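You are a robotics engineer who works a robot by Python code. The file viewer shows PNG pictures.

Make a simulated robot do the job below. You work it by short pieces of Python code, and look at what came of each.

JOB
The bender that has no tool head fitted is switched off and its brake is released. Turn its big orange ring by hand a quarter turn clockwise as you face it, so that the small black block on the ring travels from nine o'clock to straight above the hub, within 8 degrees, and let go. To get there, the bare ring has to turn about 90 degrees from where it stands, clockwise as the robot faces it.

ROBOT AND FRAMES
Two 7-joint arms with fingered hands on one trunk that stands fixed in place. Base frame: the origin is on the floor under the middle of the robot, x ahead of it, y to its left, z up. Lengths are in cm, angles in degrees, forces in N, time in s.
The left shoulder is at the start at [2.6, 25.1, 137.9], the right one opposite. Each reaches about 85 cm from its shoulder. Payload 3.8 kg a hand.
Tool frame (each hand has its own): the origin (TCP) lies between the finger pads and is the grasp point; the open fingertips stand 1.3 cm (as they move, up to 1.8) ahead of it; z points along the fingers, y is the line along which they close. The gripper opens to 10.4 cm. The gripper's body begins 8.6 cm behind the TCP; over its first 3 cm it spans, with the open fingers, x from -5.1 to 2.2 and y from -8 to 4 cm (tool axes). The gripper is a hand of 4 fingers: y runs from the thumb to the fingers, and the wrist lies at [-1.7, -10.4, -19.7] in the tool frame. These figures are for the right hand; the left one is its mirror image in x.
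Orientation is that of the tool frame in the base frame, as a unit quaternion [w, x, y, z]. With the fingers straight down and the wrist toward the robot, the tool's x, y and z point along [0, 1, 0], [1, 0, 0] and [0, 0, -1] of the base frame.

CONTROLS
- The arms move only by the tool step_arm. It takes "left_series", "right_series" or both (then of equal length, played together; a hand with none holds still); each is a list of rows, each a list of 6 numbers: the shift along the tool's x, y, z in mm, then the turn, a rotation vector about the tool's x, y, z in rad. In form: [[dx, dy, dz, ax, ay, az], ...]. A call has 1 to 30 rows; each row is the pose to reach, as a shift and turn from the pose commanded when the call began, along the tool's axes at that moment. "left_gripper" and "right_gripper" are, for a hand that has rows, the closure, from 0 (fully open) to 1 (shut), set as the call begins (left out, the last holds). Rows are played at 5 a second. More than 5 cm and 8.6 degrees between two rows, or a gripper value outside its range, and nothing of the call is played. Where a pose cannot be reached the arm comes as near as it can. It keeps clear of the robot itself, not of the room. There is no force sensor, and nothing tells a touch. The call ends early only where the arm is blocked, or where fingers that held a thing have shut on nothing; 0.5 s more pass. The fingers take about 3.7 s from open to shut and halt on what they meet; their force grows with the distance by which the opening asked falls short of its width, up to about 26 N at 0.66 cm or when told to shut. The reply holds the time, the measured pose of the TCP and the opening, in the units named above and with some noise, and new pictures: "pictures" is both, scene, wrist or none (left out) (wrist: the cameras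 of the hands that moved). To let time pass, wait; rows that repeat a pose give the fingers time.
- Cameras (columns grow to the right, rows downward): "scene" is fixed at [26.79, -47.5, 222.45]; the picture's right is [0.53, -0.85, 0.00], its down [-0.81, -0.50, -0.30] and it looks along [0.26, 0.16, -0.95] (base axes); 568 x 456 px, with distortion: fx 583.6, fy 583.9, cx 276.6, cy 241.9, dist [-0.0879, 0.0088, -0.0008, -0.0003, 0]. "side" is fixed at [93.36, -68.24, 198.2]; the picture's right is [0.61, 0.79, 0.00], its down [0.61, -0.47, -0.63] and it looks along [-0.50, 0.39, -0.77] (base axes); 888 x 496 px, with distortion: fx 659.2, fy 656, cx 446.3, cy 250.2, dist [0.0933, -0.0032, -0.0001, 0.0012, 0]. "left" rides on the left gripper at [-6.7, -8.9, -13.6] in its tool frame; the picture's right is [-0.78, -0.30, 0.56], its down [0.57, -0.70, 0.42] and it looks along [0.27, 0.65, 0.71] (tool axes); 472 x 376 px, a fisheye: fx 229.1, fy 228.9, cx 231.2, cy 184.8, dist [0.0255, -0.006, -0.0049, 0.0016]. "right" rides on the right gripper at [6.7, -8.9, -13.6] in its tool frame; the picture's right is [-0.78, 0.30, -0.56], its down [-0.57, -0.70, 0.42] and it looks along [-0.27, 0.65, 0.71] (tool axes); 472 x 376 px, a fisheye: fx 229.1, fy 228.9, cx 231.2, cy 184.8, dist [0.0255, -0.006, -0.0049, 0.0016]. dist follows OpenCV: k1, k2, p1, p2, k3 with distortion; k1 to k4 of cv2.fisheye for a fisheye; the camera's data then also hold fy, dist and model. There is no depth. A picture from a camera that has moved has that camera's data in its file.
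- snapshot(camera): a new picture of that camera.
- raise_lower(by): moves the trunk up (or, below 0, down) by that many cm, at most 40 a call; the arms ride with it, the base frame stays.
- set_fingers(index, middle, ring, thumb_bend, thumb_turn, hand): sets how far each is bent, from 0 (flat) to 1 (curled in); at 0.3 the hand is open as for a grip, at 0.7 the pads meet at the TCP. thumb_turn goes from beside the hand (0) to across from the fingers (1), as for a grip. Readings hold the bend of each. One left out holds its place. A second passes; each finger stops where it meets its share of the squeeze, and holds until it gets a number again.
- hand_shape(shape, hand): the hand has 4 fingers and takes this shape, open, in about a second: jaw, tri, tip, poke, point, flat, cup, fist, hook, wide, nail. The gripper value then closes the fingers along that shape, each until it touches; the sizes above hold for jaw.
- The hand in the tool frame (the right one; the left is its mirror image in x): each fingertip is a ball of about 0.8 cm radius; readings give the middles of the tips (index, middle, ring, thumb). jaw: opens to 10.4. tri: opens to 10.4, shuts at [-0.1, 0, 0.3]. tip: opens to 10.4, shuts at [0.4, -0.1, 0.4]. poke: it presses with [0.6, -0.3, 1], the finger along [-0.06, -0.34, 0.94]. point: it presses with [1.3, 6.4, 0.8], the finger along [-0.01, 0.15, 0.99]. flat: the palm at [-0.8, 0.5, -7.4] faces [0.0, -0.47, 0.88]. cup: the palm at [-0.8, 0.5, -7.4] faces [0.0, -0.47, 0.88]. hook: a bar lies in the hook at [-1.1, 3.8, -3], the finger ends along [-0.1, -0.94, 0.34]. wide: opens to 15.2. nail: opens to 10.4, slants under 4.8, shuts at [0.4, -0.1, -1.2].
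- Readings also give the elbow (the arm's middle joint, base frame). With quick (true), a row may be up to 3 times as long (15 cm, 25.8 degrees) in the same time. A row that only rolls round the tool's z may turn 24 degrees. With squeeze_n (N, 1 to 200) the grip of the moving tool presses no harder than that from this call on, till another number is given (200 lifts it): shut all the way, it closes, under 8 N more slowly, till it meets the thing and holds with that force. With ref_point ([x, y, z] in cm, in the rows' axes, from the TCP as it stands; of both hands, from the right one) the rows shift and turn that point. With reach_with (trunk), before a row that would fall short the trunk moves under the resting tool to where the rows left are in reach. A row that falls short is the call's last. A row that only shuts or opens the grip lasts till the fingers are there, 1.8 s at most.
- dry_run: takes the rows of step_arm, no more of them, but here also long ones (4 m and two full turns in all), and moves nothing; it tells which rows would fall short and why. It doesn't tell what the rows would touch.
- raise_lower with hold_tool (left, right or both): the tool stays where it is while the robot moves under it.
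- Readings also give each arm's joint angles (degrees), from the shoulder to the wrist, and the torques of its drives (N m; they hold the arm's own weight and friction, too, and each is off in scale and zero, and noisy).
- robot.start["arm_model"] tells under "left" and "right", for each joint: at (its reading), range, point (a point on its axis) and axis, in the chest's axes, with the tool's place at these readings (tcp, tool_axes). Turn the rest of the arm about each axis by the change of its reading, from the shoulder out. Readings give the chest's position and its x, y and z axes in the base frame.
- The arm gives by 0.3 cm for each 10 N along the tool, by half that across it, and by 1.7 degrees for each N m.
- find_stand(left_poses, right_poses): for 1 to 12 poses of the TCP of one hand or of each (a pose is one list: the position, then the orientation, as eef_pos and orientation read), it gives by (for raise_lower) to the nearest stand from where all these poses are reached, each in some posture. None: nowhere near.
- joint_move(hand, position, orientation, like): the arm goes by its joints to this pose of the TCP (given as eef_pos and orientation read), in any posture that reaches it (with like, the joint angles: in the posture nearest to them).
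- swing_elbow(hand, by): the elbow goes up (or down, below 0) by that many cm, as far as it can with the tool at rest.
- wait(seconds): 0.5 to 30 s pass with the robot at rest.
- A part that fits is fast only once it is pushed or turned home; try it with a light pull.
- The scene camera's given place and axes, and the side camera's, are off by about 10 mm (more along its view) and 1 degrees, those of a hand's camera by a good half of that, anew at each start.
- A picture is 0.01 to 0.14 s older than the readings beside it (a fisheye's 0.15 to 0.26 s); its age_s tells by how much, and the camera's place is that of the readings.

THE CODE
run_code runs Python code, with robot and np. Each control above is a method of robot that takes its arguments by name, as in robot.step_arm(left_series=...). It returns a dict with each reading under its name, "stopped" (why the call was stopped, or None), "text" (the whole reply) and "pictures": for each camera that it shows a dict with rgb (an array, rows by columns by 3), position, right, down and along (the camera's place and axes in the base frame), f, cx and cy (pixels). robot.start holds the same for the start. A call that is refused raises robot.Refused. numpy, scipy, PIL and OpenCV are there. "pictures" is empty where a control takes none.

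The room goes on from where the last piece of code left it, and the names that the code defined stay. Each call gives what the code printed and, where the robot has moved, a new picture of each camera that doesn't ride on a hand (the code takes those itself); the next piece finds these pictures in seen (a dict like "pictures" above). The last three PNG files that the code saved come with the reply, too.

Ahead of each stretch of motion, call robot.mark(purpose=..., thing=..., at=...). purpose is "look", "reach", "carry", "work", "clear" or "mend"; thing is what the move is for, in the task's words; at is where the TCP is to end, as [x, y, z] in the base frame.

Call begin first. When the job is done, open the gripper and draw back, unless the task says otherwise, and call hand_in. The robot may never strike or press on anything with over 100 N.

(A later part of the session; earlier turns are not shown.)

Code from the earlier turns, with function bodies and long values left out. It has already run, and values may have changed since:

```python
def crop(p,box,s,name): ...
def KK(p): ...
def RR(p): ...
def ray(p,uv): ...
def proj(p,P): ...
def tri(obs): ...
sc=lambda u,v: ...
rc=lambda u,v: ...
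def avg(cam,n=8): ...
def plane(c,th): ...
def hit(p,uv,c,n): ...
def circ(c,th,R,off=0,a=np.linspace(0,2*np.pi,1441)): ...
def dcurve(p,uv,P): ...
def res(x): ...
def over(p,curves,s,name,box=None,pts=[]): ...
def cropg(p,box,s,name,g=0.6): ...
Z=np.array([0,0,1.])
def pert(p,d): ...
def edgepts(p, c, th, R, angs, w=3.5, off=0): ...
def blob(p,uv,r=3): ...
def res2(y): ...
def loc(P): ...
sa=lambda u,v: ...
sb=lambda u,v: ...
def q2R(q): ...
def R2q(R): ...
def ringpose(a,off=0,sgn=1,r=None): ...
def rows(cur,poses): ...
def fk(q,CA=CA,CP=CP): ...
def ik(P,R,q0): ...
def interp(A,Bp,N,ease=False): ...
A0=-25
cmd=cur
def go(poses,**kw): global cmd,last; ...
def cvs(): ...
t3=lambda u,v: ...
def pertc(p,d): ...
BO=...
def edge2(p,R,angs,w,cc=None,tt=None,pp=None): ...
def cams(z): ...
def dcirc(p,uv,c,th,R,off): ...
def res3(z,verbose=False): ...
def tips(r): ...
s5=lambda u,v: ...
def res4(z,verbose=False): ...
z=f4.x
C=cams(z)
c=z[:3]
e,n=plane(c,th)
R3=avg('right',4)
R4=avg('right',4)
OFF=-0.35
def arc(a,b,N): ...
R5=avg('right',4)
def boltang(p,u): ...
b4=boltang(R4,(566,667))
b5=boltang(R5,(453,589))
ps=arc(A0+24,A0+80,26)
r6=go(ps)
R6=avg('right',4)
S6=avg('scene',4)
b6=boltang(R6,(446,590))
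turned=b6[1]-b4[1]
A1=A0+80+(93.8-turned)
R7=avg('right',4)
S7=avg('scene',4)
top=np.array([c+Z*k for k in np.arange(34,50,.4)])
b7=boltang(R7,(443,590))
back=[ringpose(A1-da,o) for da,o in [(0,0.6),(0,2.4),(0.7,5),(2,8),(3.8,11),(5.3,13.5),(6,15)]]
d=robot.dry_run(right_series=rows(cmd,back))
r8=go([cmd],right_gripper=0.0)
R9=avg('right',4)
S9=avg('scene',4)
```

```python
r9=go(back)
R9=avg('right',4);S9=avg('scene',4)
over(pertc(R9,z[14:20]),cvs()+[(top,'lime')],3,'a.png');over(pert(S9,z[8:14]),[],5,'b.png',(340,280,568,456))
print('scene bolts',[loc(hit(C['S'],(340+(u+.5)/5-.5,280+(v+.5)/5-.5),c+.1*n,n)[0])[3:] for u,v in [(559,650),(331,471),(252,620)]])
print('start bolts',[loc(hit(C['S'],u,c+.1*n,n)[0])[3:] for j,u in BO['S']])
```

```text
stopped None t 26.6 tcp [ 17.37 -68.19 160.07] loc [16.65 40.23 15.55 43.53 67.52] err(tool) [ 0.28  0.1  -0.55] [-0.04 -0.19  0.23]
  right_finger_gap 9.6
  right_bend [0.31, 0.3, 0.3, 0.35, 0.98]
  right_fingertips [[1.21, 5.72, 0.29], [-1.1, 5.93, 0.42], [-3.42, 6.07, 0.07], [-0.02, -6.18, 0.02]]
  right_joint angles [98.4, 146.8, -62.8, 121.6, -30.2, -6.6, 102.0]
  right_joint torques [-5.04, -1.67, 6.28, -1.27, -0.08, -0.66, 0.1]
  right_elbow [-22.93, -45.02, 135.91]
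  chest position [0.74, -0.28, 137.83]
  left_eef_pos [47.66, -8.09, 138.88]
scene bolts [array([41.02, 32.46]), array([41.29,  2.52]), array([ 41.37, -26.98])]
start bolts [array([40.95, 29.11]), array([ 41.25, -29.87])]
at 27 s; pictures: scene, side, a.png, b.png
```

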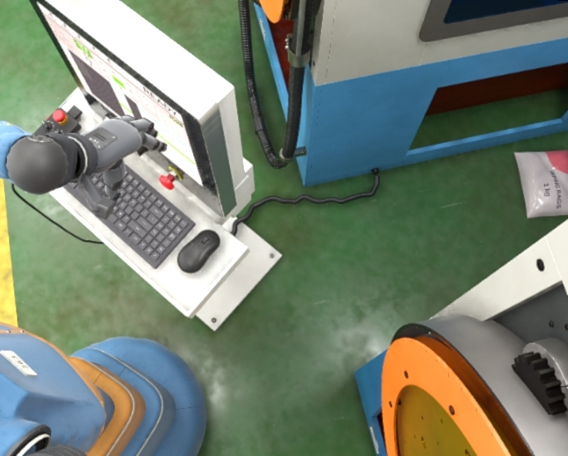

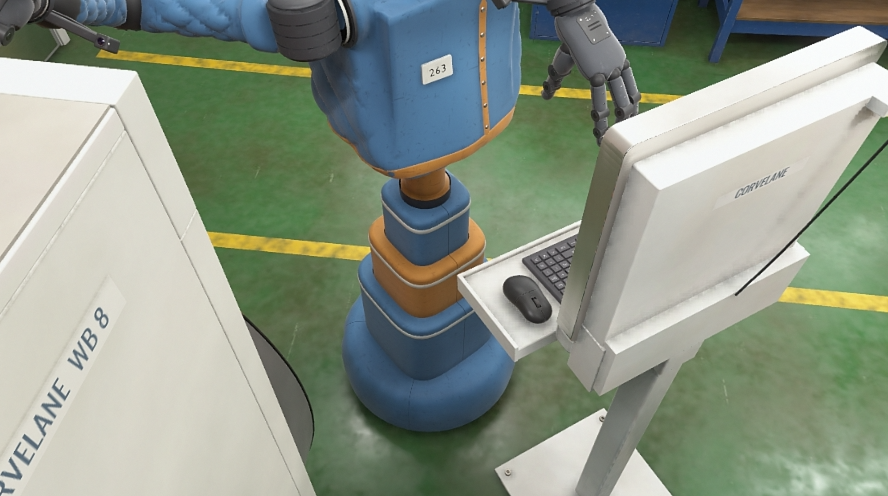

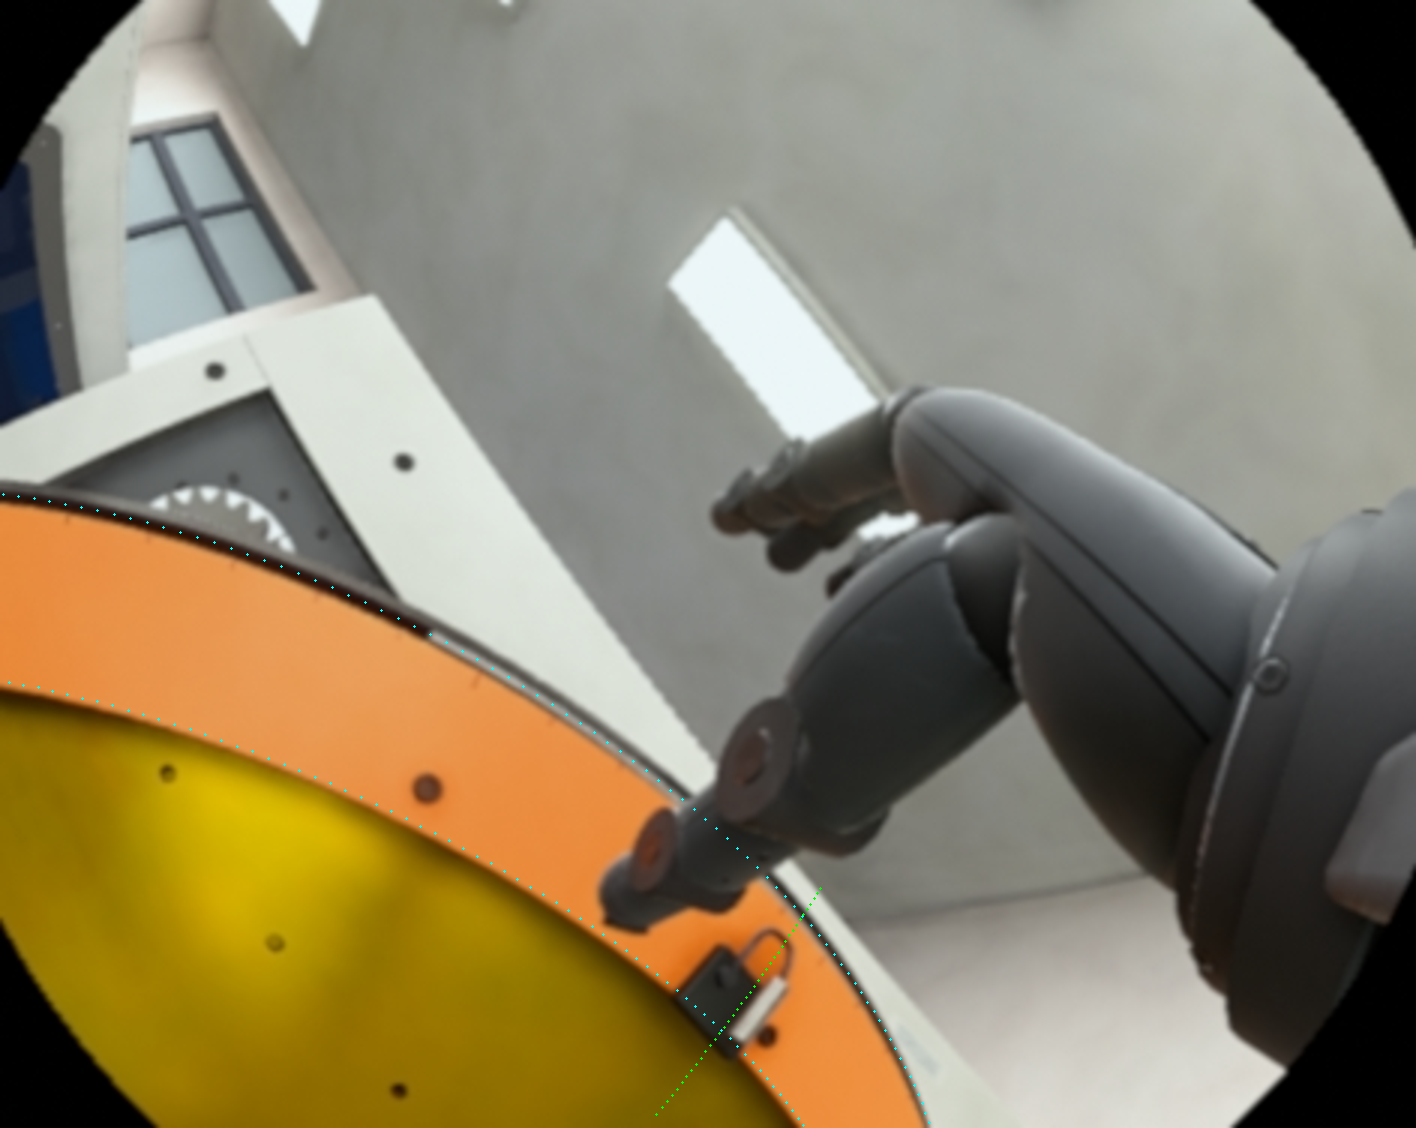

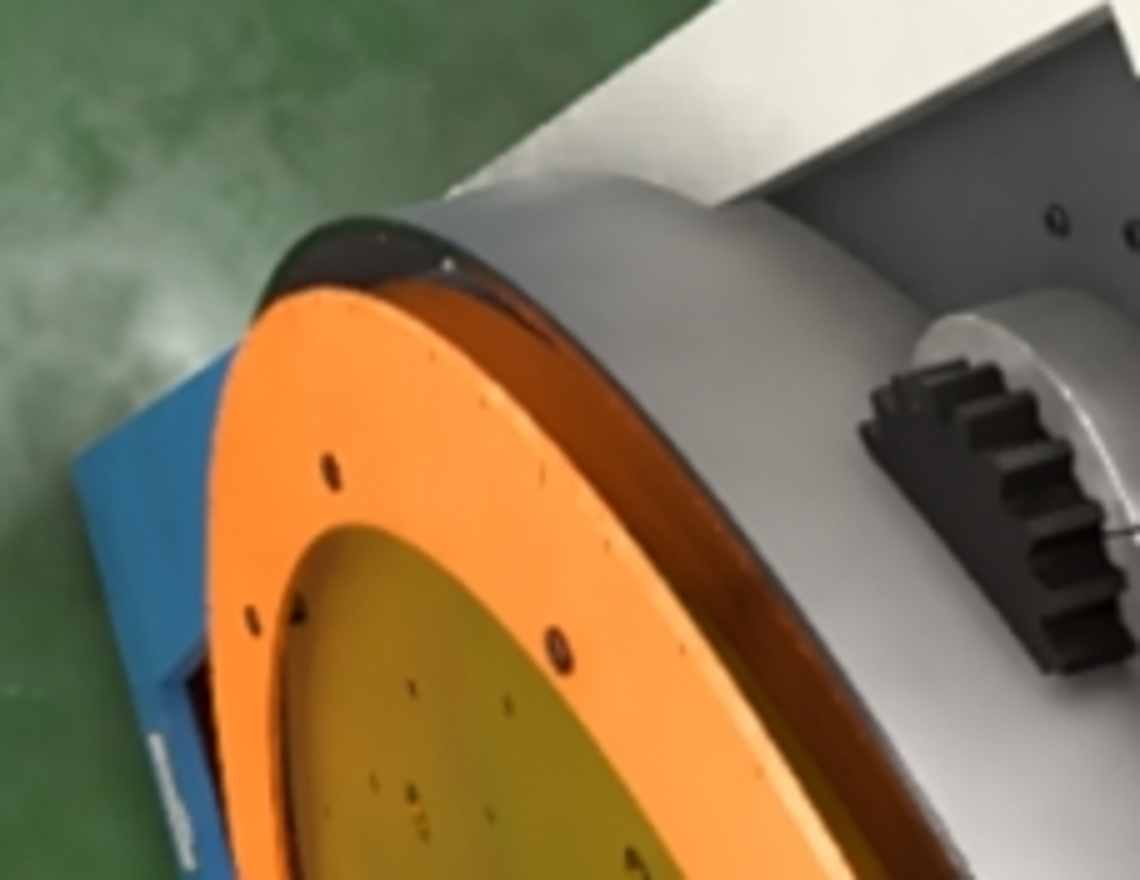

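Request:
hand_in()

```text
Handed in.
```

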